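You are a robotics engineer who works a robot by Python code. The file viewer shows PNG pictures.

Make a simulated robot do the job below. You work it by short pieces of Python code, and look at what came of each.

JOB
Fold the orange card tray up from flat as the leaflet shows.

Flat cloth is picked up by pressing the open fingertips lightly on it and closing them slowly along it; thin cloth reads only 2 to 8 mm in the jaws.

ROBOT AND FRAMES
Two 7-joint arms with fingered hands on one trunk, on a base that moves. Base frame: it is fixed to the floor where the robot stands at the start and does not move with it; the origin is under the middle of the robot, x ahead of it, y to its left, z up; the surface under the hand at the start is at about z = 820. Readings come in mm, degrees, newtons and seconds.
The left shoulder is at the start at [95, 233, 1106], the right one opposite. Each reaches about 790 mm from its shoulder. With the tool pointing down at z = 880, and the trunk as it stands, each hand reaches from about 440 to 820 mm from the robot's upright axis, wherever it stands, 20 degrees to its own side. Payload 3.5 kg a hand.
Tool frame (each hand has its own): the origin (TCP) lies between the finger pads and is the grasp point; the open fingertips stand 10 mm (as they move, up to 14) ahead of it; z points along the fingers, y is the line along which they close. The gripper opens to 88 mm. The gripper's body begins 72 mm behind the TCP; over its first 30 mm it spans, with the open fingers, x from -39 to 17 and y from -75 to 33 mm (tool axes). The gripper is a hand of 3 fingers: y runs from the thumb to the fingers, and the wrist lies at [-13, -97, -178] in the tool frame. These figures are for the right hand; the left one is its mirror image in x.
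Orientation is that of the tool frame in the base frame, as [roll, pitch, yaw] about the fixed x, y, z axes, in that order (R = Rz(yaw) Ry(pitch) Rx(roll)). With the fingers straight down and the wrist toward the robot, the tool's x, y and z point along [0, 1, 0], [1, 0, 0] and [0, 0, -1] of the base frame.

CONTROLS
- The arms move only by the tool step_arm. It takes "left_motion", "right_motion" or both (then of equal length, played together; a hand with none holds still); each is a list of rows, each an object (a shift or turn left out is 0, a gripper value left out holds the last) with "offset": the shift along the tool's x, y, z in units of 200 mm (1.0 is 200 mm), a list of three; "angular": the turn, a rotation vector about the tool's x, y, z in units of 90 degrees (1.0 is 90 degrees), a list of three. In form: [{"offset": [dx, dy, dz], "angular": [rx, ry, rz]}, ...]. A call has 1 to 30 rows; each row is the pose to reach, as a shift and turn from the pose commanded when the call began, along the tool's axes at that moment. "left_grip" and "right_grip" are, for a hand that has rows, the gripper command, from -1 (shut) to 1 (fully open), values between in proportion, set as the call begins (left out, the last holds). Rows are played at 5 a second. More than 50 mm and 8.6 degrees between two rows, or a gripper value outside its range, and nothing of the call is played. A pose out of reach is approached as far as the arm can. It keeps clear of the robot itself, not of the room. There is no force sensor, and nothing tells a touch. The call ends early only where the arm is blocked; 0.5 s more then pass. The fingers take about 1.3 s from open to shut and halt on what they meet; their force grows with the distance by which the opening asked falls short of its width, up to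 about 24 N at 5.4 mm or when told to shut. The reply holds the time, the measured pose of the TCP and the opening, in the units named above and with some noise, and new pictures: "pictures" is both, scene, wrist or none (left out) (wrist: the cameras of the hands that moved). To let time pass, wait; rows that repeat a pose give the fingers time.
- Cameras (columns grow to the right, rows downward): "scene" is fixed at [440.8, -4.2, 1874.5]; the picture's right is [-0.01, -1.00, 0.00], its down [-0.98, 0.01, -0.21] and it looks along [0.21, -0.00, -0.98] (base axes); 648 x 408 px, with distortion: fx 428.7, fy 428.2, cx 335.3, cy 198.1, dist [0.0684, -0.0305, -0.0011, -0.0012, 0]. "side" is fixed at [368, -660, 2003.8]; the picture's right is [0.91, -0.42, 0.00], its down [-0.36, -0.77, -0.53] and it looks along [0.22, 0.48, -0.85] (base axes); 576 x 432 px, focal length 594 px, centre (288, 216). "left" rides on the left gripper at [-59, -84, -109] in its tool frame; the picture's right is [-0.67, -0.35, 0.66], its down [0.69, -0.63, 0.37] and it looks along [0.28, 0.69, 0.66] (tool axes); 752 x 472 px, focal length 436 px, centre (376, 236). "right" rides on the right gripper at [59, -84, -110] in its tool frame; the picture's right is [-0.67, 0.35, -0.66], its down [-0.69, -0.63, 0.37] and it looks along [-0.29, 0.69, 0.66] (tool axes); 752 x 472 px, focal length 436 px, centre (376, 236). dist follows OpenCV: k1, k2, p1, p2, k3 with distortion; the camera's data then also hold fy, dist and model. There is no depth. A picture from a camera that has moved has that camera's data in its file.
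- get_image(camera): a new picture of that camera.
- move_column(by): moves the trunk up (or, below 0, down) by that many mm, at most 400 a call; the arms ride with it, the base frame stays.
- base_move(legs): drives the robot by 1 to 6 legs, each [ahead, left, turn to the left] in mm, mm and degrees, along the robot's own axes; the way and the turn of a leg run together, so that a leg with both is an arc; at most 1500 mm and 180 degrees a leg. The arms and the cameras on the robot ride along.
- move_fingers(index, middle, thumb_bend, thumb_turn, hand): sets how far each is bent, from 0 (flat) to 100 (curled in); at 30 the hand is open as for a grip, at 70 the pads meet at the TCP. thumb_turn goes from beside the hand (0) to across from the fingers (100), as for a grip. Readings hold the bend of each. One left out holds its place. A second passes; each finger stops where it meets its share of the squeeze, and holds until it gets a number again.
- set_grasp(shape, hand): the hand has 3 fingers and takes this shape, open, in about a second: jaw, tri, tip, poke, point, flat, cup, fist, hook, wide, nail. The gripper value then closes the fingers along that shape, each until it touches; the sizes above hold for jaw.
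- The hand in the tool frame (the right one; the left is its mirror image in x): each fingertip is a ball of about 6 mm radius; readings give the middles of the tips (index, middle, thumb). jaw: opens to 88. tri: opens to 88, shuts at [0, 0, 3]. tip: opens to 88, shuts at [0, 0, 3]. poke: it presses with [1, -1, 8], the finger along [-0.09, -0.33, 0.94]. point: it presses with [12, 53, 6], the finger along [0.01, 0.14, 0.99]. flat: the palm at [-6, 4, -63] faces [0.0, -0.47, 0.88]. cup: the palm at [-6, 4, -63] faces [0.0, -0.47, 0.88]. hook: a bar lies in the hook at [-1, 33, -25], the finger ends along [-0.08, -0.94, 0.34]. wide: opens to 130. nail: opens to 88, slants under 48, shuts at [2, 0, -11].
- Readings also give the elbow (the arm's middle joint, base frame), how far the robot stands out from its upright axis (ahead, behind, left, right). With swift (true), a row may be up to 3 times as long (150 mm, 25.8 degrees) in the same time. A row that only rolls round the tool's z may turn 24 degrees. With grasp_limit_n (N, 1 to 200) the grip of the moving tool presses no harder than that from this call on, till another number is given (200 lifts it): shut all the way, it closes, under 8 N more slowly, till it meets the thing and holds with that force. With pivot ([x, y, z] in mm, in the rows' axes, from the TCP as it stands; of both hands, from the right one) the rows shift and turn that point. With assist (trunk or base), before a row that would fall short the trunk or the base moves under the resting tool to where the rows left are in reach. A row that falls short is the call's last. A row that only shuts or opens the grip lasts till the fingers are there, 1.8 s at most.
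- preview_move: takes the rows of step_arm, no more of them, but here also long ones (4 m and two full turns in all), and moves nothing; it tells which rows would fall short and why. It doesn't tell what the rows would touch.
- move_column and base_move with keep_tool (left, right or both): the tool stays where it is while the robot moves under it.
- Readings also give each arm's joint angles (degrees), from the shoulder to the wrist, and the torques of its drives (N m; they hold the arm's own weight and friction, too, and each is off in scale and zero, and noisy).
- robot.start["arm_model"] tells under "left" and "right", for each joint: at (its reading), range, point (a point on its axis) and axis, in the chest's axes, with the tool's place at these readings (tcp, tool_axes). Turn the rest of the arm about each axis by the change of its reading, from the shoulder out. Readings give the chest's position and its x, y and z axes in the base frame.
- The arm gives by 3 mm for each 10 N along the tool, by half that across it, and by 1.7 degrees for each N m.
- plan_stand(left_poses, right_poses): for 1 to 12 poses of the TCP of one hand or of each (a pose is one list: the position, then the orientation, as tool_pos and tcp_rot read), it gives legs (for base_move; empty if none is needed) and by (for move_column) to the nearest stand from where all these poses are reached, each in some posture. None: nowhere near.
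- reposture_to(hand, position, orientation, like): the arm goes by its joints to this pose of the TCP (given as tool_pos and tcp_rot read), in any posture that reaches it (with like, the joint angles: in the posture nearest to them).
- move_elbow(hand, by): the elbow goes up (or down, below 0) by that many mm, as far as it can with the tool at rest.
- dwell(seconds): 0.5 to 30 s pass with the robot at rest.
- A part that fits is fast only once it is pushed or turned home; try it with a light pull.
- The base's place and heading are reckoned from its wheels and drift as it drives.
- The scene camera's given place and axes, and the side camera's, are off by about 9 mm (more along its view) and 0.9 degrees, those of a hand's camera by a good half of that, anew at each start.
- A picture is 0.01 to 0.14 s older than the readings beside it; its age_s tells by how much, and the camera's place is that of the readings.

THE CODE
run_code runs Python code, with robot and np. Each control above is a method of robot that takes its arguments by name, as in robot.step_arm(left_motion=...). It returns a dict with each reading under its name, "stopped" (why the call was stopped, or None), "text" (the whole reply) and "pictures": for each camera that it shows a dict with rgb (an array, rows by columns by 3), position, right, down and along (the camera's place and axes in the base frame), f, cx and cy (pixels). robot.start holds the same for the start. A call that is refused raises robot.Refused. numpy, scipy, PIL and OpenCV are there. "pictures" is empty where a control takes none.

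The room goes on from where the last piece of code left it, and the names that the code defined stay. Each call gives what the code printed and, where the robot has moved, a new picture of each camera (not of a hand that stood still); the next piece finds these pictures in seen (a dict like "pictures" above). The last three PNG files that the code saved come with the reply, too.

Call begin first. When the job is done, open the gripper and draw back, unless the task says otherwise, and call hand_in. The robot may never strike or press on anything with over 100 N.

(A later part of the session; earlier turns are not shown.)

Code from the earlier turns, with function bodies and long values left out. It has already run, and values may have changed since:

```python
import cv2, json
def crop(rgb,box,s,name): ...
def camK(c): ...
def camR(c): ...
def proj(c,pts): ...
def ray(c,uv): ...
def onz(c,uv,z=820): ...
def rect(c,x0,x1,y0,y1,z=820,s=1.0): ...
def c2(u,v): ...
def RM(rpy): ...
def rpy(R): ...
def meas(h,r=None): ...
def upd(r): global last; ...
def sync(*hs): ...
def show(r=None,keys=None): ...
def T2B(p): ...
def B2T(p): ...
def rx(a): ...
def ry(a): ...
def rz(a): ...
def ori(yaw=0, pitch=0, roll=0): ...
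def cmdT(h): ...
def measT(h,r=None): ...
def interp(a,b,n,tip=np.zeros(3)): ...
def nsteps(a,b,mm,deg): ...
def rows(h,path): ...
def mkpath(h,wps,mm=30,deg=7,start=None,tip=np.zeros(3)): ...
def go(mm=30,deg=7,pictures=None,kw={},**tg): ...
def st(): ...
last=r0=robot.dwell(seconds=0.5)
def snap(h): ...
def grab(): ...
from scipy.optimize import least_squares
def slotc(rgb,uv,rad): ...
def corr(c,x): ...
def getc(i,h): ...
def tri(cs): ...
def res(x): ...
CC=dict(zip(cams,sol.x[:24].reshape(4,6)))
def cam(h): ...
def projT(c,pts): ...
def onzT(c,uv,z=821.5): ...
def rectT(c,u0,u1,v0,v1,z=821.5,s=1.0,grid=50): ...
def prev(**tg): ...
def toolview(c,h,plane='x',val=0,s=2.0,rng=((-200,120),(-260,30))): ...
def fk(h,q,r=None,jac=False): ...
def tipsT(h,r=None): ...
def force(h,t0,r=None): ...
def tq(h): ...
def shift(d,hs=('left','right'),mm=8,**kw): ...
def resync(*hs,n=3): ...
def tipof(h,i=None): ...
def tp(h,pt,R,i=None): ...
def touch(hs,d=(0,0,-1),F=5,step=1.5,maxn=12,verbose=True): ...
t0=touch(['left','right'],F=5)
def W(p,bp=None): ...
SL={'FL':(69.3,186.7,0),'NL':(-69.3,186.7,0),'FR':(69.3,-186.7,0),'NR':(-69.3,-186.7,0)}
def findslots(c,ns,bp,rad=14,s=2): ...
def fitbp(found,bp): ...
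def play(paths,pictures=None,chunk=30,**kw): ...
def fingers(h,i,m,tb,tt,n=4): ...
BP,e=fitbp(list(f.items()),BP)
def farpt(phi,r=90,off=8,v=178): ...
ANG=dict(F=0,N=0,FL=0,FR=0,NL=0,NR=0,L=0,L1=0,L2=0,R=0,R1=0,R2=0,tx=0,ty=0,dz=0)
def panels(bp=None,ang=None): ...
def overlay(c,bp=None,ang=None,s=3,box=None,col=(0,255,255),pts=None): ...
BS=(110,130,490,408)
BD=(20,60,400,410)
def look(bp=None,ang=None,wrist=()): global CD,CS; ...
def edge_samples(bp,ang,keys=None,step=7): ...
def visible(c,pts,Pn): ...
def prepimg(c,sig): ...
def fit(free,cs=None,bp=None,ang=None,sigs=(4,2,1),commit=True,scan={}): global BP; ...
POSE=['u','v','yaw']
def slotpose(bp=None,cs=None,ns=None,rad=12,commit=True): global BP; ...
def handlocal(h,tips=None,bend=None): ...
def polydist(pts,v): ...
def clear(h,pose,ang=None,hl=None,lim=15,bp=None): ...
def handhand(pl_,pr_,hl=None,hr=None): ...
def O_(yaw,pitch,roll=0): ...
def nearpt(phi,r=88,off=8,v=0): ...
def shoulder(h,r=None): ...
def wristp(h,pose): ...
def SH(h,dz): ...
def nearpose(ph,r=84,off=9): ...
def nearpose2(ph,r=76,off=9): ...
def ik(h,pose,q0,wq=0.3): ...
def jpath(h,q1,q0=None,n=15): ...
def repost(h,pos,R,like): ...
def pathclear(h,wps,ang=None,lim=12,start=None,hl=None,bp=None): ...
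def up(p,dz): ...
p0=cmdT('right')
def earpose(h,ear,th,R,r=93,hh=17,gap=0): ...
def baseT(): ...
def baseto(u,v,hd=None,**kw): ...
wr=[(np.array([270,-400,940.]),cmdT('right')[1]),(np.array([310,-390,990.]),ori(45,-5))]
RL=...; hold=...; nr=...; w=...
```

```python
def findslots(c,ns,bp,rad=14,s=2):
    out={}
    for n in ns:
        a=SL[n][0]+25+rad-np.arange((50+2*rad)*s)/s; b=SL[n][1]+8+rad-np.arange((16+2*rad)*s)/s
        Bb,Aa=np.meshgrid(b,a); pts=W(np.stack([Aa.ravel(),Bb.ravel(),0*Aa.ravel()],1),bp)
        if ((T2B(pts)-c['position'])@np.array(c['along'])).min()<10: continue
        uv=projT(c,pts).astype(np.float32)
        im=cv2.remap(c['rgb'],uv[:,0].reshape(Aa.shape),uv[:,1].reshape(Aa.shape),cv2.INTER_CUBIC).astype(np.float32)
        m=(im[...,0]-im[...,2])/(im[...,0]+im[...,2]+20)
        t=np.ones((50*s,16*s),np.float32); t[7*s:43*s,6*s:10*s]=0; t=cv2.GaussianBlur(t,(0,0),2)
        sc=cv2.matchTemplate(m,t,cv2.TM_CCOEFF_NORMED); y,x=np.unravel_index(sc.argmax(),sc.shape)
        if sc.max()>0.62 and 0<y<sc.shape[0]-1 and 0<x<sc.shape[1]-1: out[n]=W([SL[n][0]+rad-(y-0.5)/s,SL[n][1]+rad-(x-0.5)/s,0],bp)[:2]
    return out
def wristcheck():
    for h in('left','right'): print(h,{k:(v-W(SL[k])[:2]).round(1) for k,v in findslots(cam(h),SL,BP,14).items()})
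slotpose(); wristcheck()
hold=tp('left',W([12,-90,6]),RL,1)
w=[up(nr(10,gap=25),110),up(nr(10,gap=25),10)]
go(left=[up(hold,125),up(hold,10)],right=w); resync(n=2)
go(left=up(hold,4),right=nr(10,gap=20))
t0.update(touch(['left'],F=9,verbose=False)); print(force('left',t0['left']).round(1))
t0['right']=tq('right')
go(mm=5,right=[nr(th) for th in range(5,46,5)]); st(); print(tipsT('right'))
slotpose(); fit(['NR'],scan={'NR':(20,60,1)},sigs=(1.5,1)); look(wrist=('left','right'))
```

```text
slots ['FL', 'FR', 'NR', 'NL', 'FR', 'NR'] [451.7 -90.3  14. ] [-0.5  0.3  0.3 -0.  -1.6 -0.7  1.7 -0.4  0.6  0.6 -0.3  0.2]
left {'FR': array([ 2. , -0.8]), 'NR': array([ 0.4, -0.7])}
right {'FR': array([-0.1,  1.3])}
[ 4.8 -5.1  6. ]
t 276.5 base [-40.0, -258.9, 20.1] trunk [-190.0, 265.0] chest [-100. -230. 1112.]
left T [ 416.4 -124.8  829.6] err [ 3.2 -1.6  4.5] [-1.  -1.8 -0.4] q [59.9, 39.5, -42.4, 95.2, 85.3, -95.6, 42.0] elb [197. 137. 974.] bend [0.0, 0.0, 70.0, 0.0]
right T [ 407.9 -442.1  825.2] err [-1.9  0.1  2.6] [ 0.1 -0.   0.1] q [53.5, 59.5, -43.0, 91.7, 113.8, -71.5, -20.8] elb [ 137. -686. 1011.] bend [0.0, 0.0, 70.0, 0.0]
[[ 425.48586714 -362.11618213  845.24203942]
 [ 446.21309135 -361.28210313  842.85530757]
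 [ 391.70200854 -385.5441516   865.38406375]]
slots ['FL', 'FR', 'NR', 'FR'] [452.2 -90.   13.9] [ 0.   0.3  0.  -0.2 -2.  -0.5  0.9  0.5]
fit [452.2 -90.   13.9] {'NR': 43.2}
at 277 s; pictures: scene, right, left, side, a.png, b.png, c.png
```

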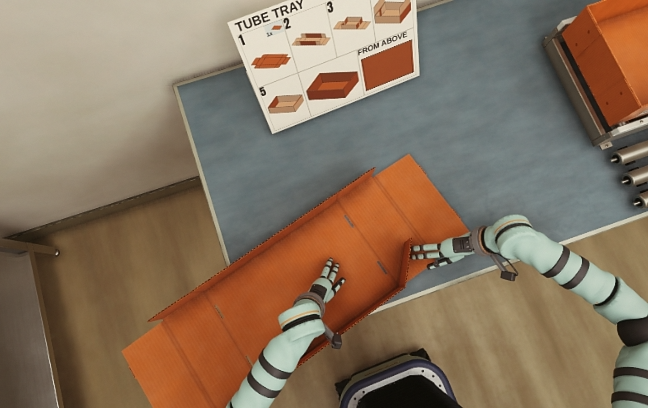

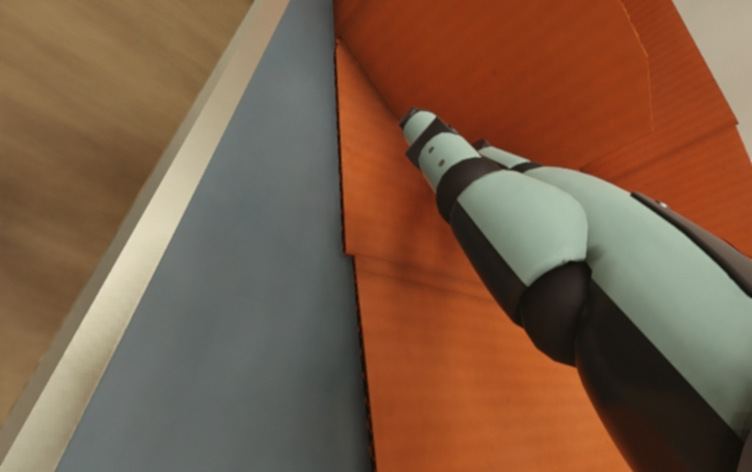

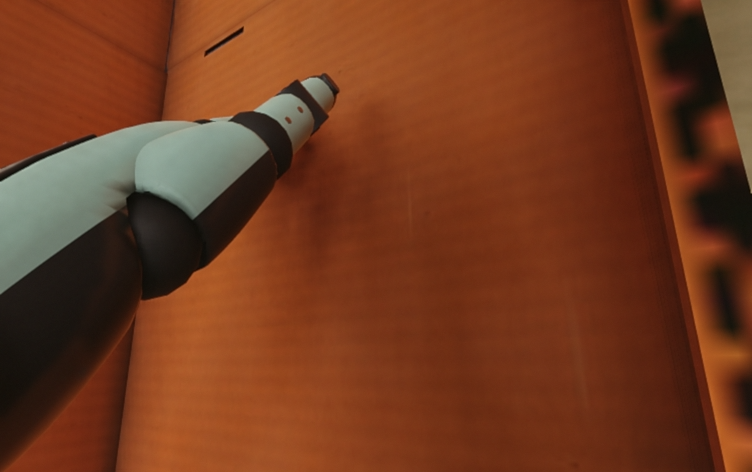

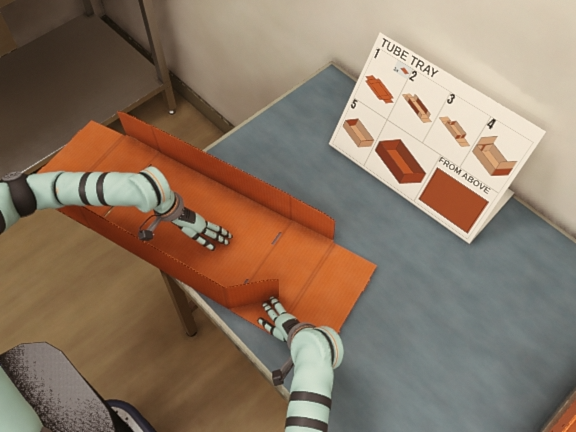

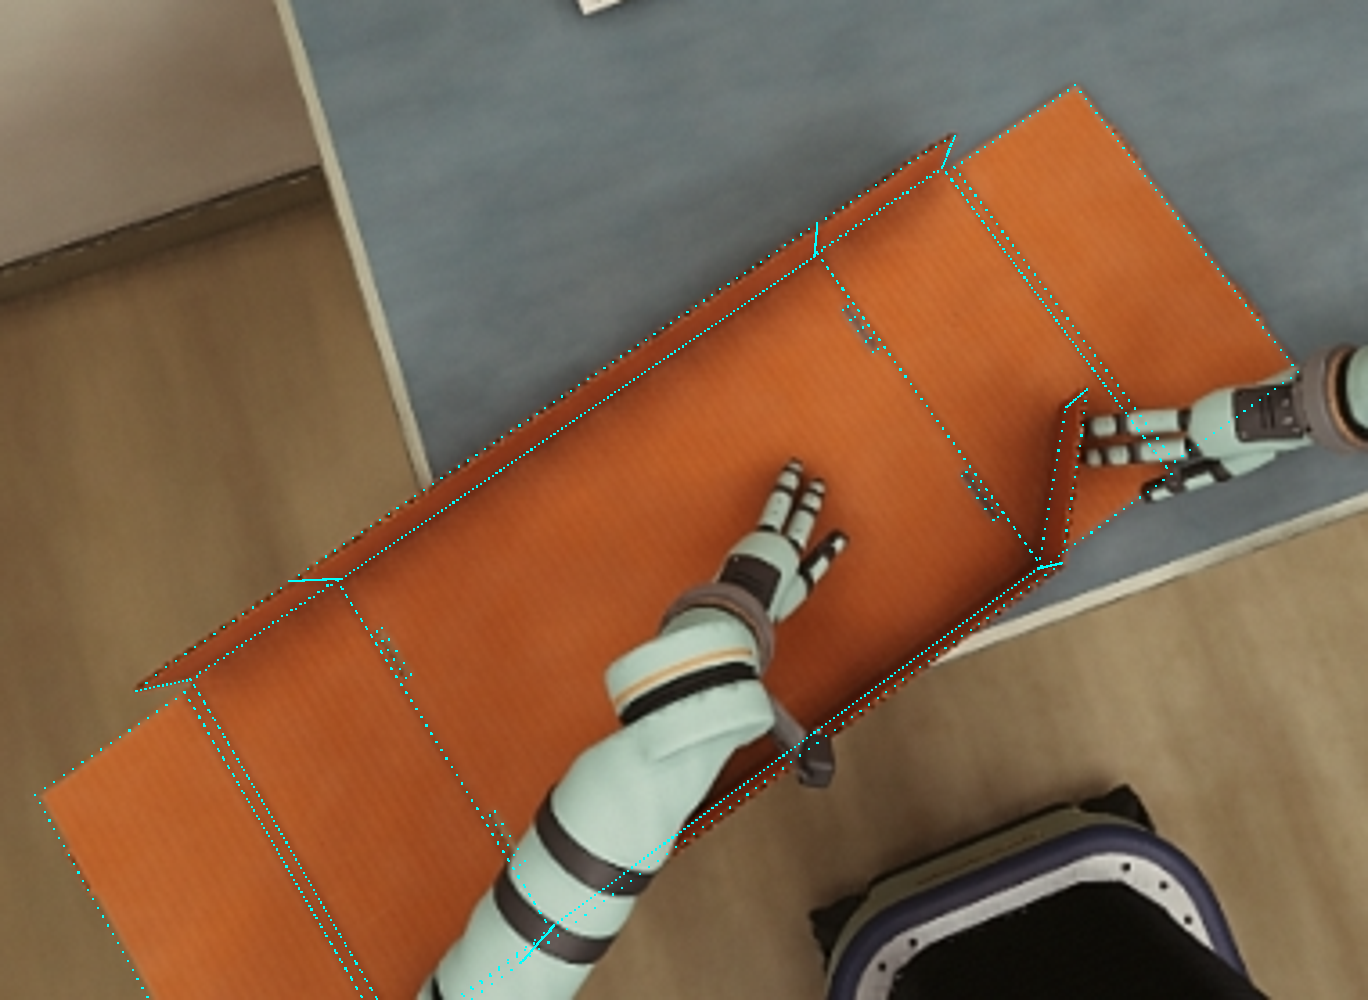

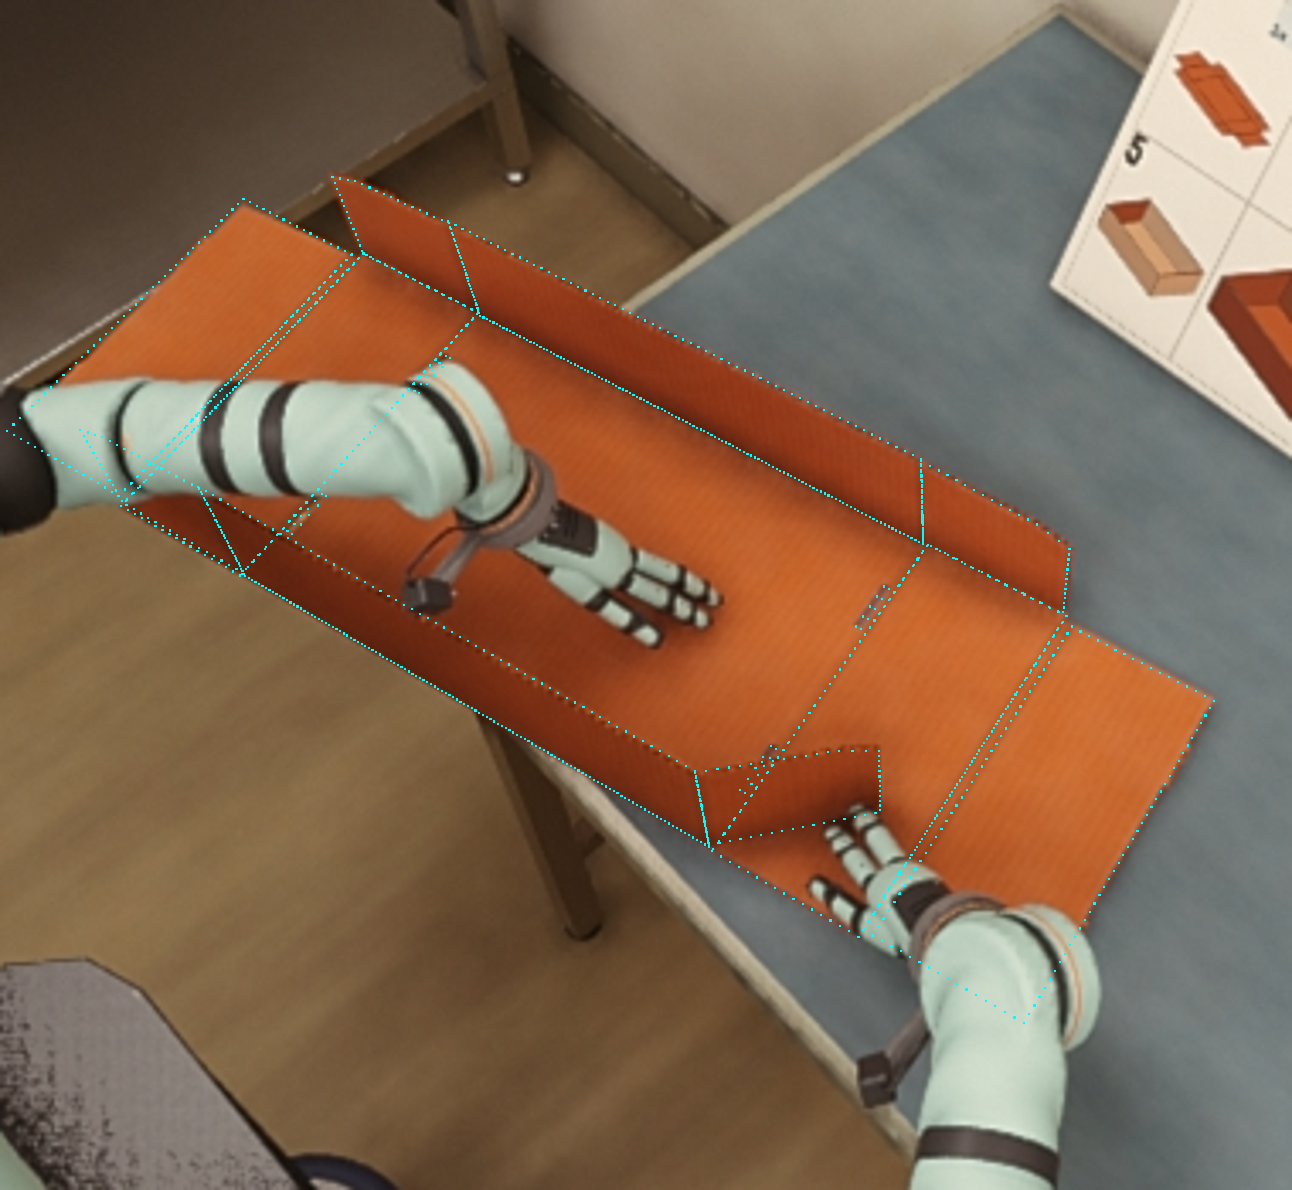

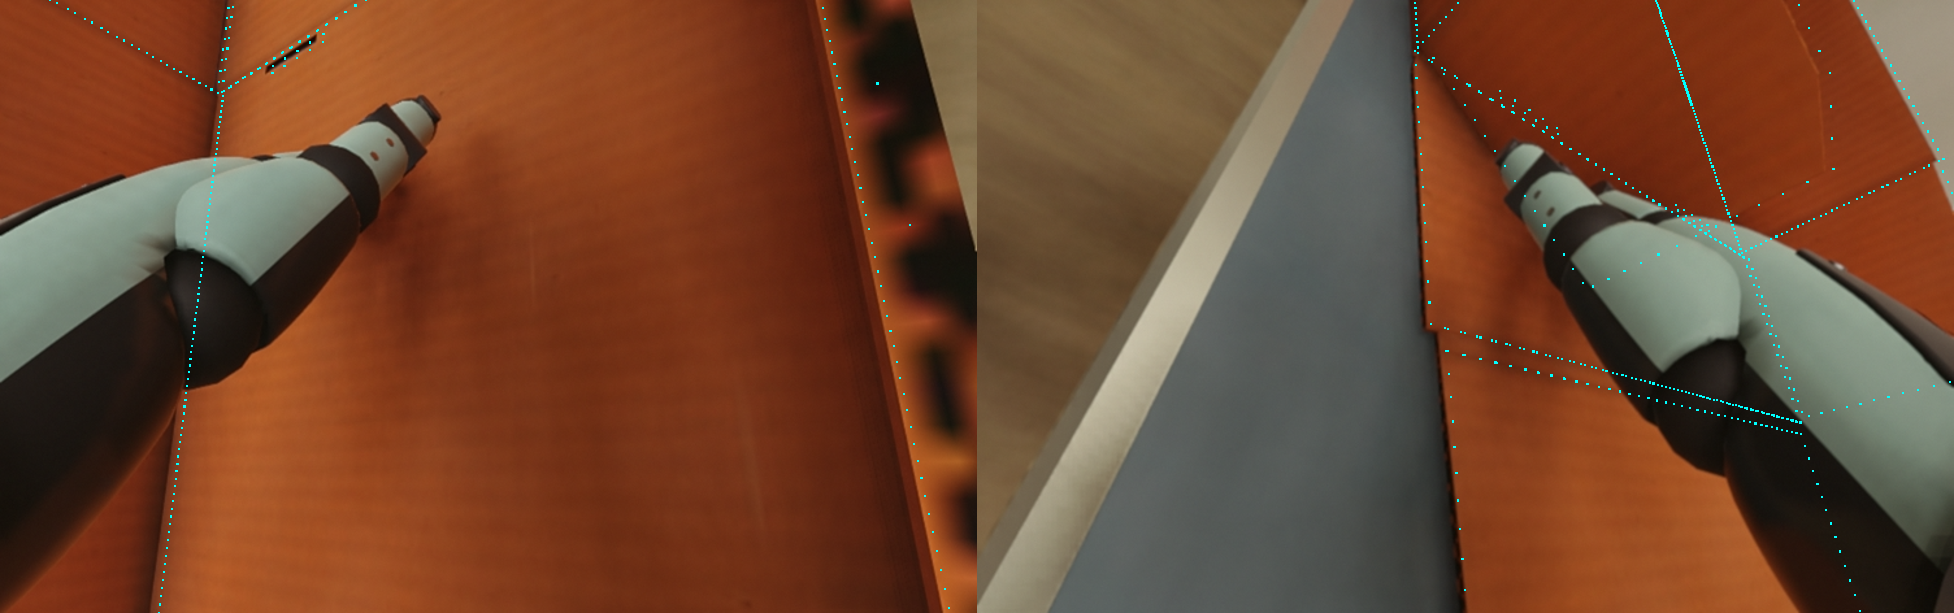

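```python
go(mm=7,right=[nr(th) for th in range(50,126,5)]); st()
slotpose(); fit(['NR'],scan={'NR':(110,140,1)},sigs=(1.5,1)); overlay(cam('scene'),s=3.6,box=BS).save('c.png')
go(mm=9,right=[nr(th) for th in range(120,64,-5)]); upd(robot.dwell(seconds=1))
slotpose(); fit(['NR','N'],scan={'NR':(70,105,1)},sigs=(1.5,1)); look()
```

```text
t 284.4 base [-40.0, -258.9, 20.1] trunk [-190.0, 265.0] chest [ -98. -228. 1112.]
left T [ 416.4 -124.3  829.3] err [ 3.2 -1.1  4.2] [-1.2 -1.8 -0.5] q [59.8, 39.6, -42.4, 95.4, 85.3, -95.6, 41.9] elb [197. 137. 974.] bend [0.0, 0.0, 70.0, 0.0]
right T [ 459.2 -329.1  821.1] err [-0.8 -0.4  0.1] [ 0.3  0.2 -0.4] q [74.0, 30.2, -47.4, 50.6, 130.5, -101.4, -50.9] elb [ 234. -530. 1016.] bend [1.0, 2.0, 70.0, 0.0]
slots ['FL', 'FR', 'FR'] [451.8 -90.   13.8] [ 0.  -0.2 -0.2 -0.2  0.2  0.4]
fit [451.8 -90.   13.8] {'NR': 126.0}
slots ['FL', 'FR', 'NR', 'FR'] [451.9 -90.3  14. ] [-0.1  0.1  0.3 -0.3 -1.3 -0.   0.7  0.3]
fit [451.9 -90.3  14. ] {'NR': 87.8, 'N': 92.7}
at 288 s; pictures: scene, right, side, c.png, a.png, b.png
```

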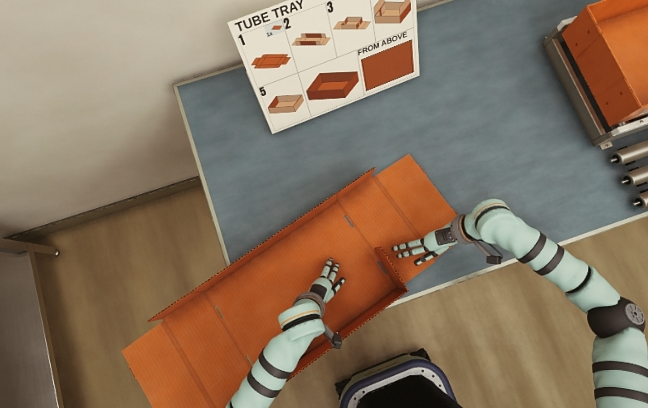

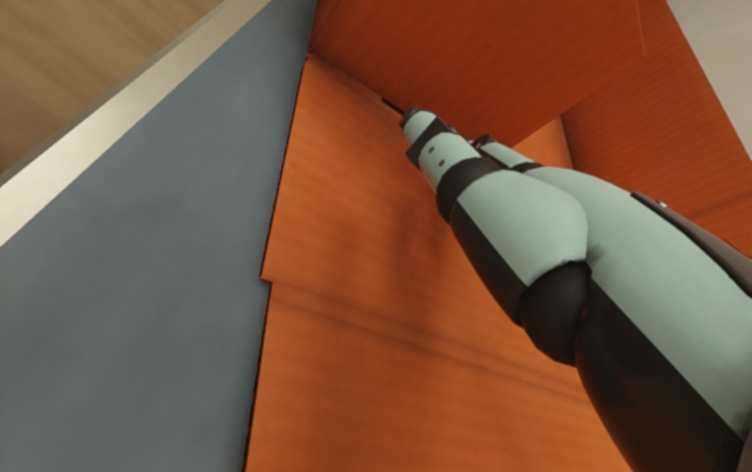

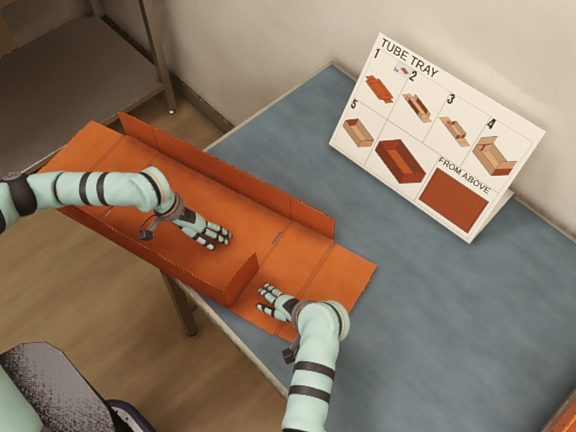

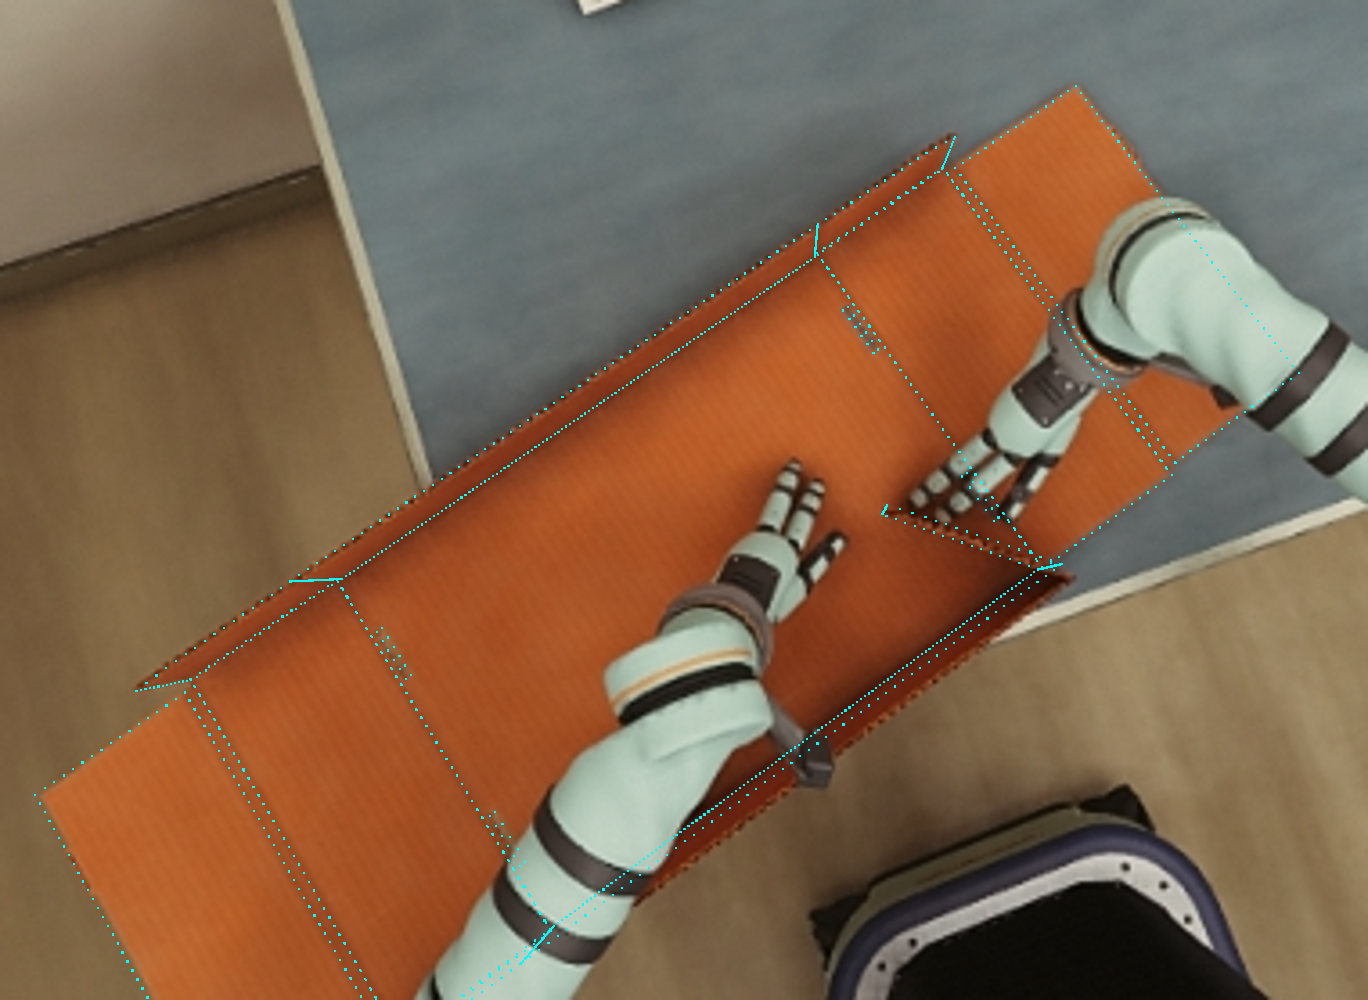

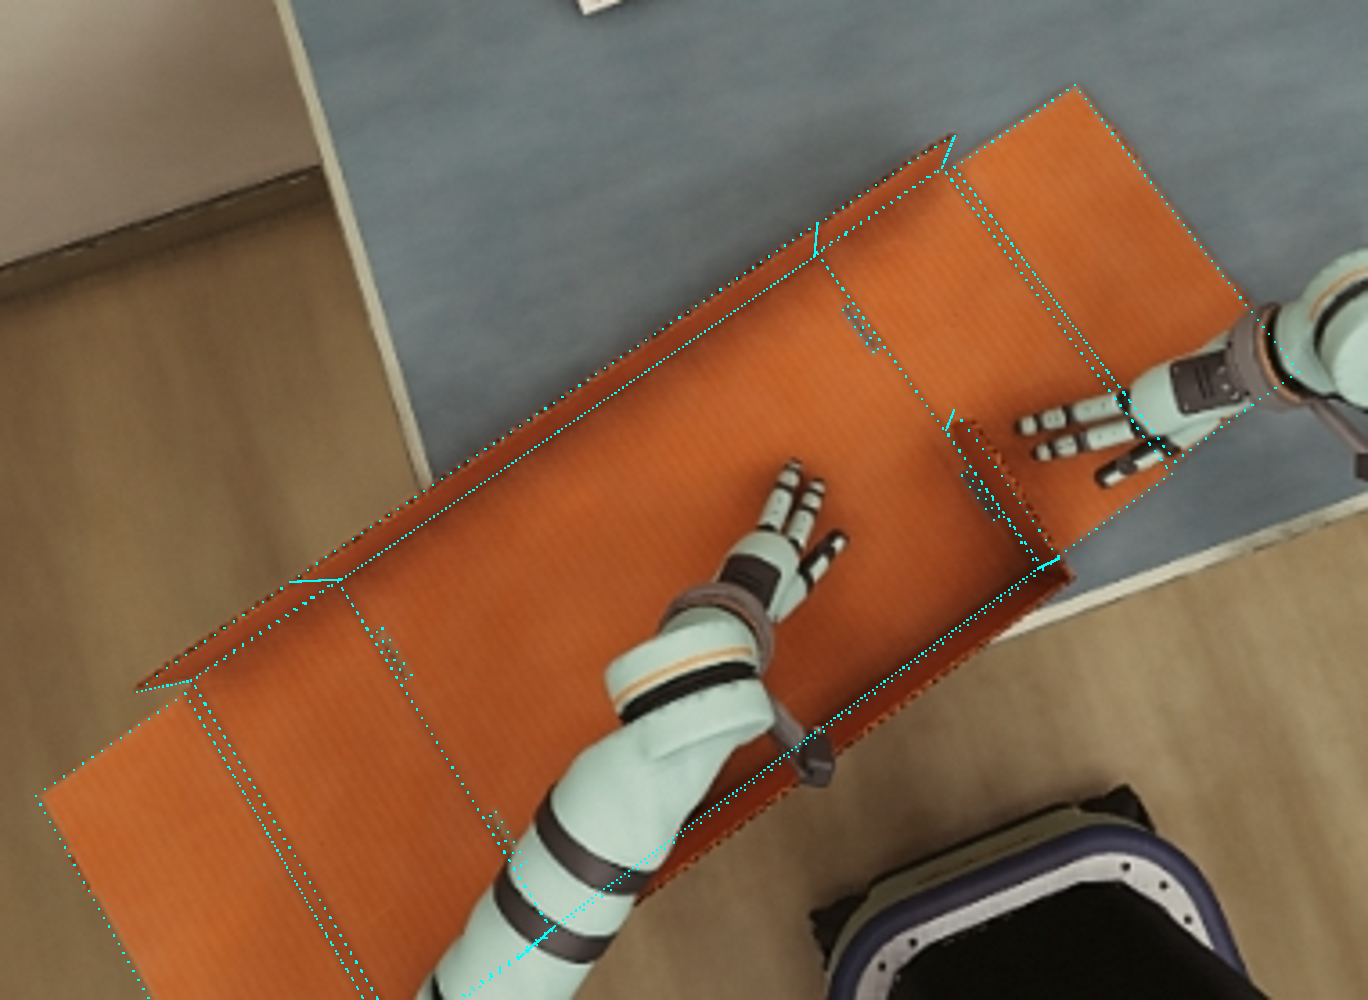

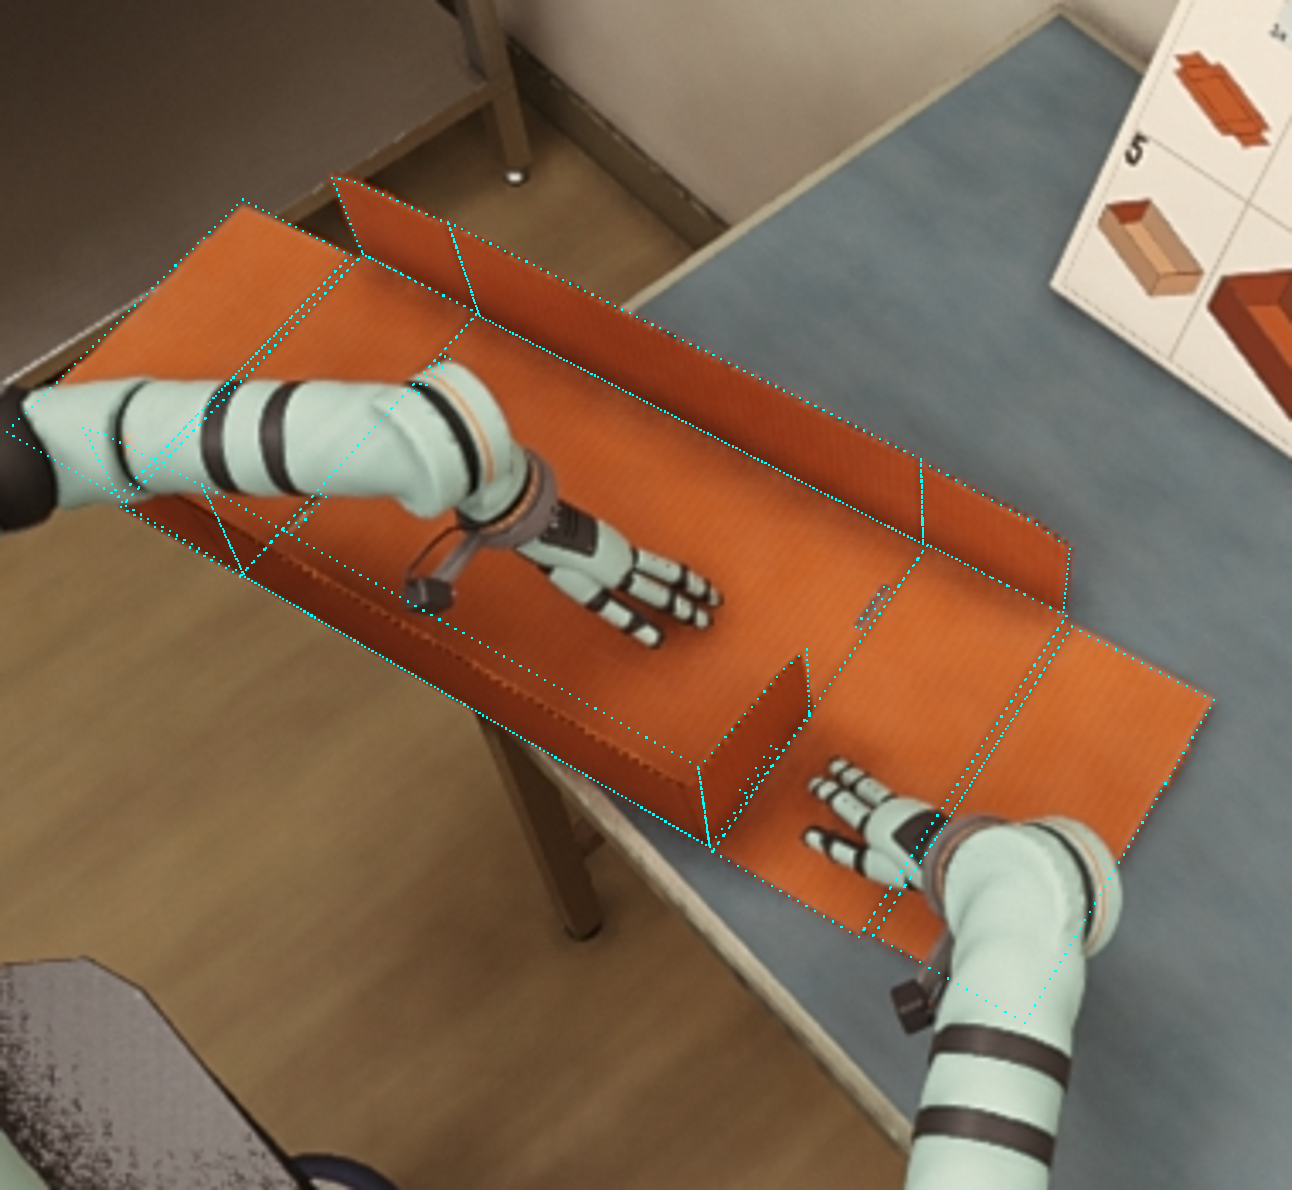

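```python
def clickfit(free,cl,commit=True):
    global BP
    def un(x):
        bp=BP.copy();a=dict(ANG)
        for k,v in zip(free,x):
            if k in POSE: bp[POSE.index(k)]=v
            else: a[k]=v
        return bp,a
    def f(x):
        Pn=panels(*un(x)); o=[]
        for im,k,i,xy in cl:
            c,box,s=(CS,BS,3.6) if im=='a' else (CD,BD,3.4)
            o+=list(projT(c,Pn[k][i])[0]-(np.array(xy)/s+box[:2]-0.5))
        return o
    s=least_squares(f,[BP[POSE.index(k)] if k in POSE else ANG[k] for k in free]); print('click',dict(zip(free,s.x.round(1))),s.fun.round(1))
    if commit: BP,a=un(s.x); ANG.update(a)
clickfit(['N','NR'],[('a','N',2,(1073,577)),('b','N',2,(690,786)),('a','NR',3,(963,418)),('b','NR',3,(805,650))])
def fr(th,**k): return earpose('right','FR',th,O_(np.interp(th,[0,30,135],[100,100,55]),0),**k)
for yw in(90,100,110):
  for pit in(0,-10):
    p=earpose('right','FR',0,O_(yw,pit),r=85,gap=14); print(yw,pit,clear('right',p),wristp('right',p).round(0),round(np.linalg.norm(wristp('right',p)-shoulder('right'))))
print(shoulder('right'),shoulder('left'))
```

```text
click {'N': np.float64(86.9), 'NR': np.float64(86.9)} [-0.7 -0.9 -0.7 -1.2  1.   0.3 -1.4  1.1]
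90 0 {'fing:FR': -2, 'prox:FR': 1, 'fing:table': 14} [ 715. -498. 1004.] 786
90 -10 {'thumb:FR': 14, 'fing:FR': -2, 'prox:FR': -1, 'fing:table': 14} [ 707. -467. 1033.] 774
100 0 {'fing:FR': 0, 'prox:FR': 7, 'fing:table': 14} [ 745. -487. 1004.] 815
100 -10 {'thumb:FR': 14, 'fing:FR': 0, 'prox:FR': 4, 'fing:table': 14} [ 732. -458. 1033.] 798
110 0 {'fing:FR': 2, 'prox:FR': 13, 'fing:table': 14} [ 772. -471. 1004.] 842
110 -10 {'fing:FR': 2, 'prox:FR': 9, 'fing:table': 14} [ 755. -445. 1033.] 821
[ -61.46343495 -461.96884713 1122.58369   ] [ -58.13239179    4.99616915 1122.95729   ]
at 288 s; pictures: none, as the robot has not moved
```

```python
print('shelf leg',B2T(onz(CS,(57,253),0)).round(0),B2T(onz(CD,(171,112),0)).round(0),'shelf top corner',[B2T(onz(CS,(25,255),z)).round(0) for z in(600,800,900)])
shift([0,0,20],['left'],mm=5)
w=[up(cmdT('left'),130),(np.array([400,-60,1010.]),ori(-25,-10))]; wr=[up(cmdT('right'),150),(np.array([380,-420,1010.]),ori(35,-10))]
print(pathclear('left',w),pathclear('right',wr))
if prev(left=w,right=wr):
    go(left=w,right=wr); baseto(-245,-10); resync(n=2); st(); slotpose(); wristcheck()
    RR=O_(45,-15); hold=tp('right',W([15,85,6]),RR,1)
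    def nl(th,**k): return earpose('left','NL',th,O_(np.interp(th,[0,135],[-58,-100]),0),**k)
    print(clear('right',hold,dict(NL=130),lim=25),np.linalg.norm(wristp('right',hold)-shoulder('right')))
    for th in(0,45,90,115,130):
        p=nl(th); print(th,clear('left',p,dict(NL=th)),handhand(p,hold),round(np.linalg.norm(wristp('left',p)-shoulder('left'))))
    w=[up(nl(0,gap=25),120),nl(0,gap=25)]
    print(pathclear('left',w),pathclear('right',[up(hold,135),hold]))
    prev(left=w+[nl(th) for th in(0,45,90,130)],right=[up(hold,135)]+[hold]*5)
```

```text
shelf leg [1003.  876.    0.] [997. 880.  -0.] shelf top corner [array([839., 628., 600.]), array([772., 504., 800.]), array([738., 442., 900.])]
{} {}
['every row is in reach']
base None [-243.2  -15.    -0.3]
t 295.8 base [-222.4, -99.3, 20.2] trunk [-190.0, 265.0] chest [-216.  -14. 1110.]
left T [ 282.4  158.2 1009. ] err [ 0.1 -0.1 -0. ] [-0. -0. -0.] q [75.3, 59.8, -37.8, 107.5, 110.4, -110.5, 69.1] elb [  78.  415. 1094.] bend [0.0, 1.0, 70.0, 0.0]
right T [ 262.1 -204.  1012.1] err [ 0.1  0.  -0.1] [-0. -0. -0.] q [86.1, 73.6, -56.2, 111.2, 115.2, -88.2, 49.7] elb [  39. -475. 1158.] bend [1.0, 1.0, 70.0, 0.0]
slots ['FL', 'NL', 'FR', 'NR', 'FL', 'NL', 'FR'] [446.3 -83.9  13.7] [ 0.6  0.2 -0.4  0.   0.1 -0.5 -1.  -0.1 -1.2  1.3  1.3 -0.6  0.5  0.2]
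left {'FL': array([1.4, 3.7]), 'NL': array([-1.5,  3. ])}
right {}
{'fing:floor': 0, 'cam:N': 24, 'thumb:NL': 22, 'fing:table': 2} 574.6560320942089
0 {'fing:NL': 2, 'fing:L': 13} (204, 'fing', 'thumb') 323
45 {'fing:NL': 2, 'fing:L': 11} (161, 'fing', 'thumb') 427
90 {'fing:floor': 12, 'fing:NL': 3, 'fing:L': 11} (96, 'fing', 'thumb') 505
115 {'fing:floor': 11, 'fing:NL': 1, 'fing:table': 14} (58, 'fing', 'thumb') 531
130 {'fing:floor': 11, 'thumb:NL': 14, 'fing:NL': -2, 'fing:table': 14} (40, 'fing', 'thumb') 539
{} {'fing:floor': 0, 'fing:table': 2}
['every row is in reach']
at 296 s; pictures: scene, right, left, side
```

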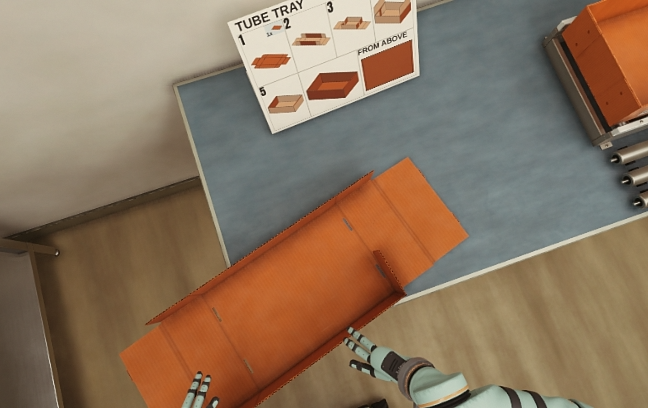

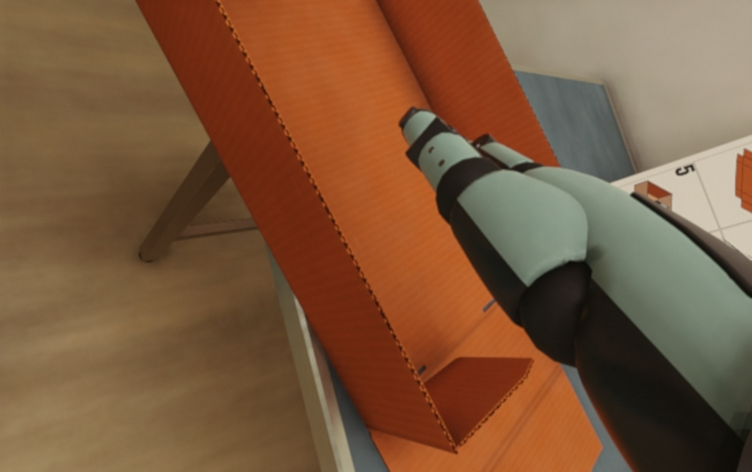

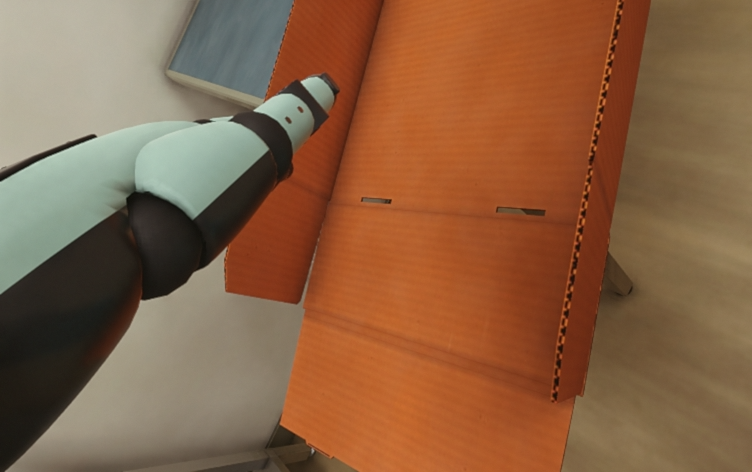

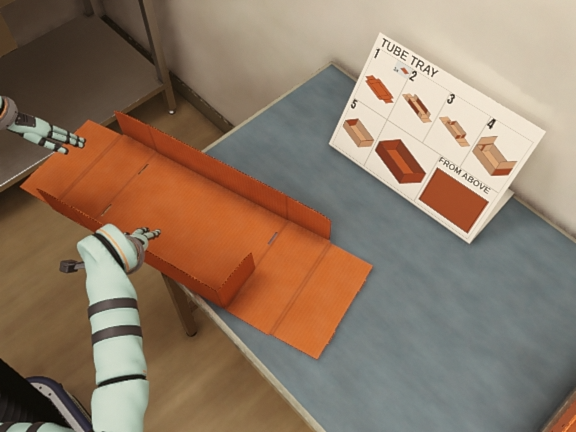

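```python
DRIFT=np.array([0,3.,0])
def cam(h):
    c=corr(snap(h),CC[h])
    if h in('scene','side'): c['position']=c['position']+T2B(DRIFT)
    return c
slotpose()
hold=tp('right',W([15,85,6]),RR,1)
go(right=[up(hold,135),up(hold,10)],left=[up(nl(0,gap=25),120),up(nl(0,gap=25),10)]); resync(n=2)
go(right=up(hold,4),left=nl(0,gap=20))
t0.update(touch(['right'],F=8,verbose=False)); slotpose()
go(mm=6,left=[nl(th) for th in range(0,46,5)]); st(); print(tipsT('left'))
slotpose(); fit(['NL'],scan={'NL':(20,60,1)},sigs=(1.5,1)); look()
```

```text
slots ['FL', 'NL', 'FR', 'NR', 'FL', 'NL', 'FR'] [446.4 -80.8  13.7] [ 0.5  0.4 -0.5  0.1  0.1 -0.3 -0.9 -0.5 -1.8  1.3  1.2 -0.5  0.6 -0.1]
slots ['FL', 'NL', 'FR', 'NR', 'NL', 'FR'] [446.  -80.6  13.8] [-0.3  0.5 -0.6 -0.2  0.2 -0.4 -0.8 -0.3  1.8  0.3  0.6  0.2]
t 312.2 base [-222.4, -99.3, 20.2] trunk [-190.0, 265.0] chest [-215.  -13. 1110.]
left T [260.7 223.9 827.2] err [-1.5 -2.2  1.1] [ 0.  -0.4  0.1] q [34.3, 54.6, -18.3, 104.6, 99.6, -82.9, -1.7] elb [-34. 445. 953.] bend [0.0, 1.0, 70.0, 0.0]
right T [390.7 -64.  832. ] err [2.5 0.7 4.6] [ 1.  -0.6  0.3] q [82.7, 25.7, -59.5, 51.7, 102.5, -79.0, 1.3] elb [ 133. -278. 1047.] bend [1.0, 0.0, 70.0, 0.0]
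[[295.7596372  148.94774367 847.21860319]
 [314.9387817  153.20887697 842.3705975 ]
 [257.303315   164.6708965  867.13175834]]
slots ['FL', 'NL', 'FR', 'NR', 'FL', 'NL', 'FR'] [446.6 -80.8  13.7] [-1.4 -0.   0.1  0.1  0.1 -0.7 -0.5 -0.1 -0.2  1.3  1.7 -0.1  0.5 -0.1]
fit [446.6 -80.8  13.7] {'NL': 47.2}
at 312 s; pictures: scene, right, left, side, a.png, b.png
```

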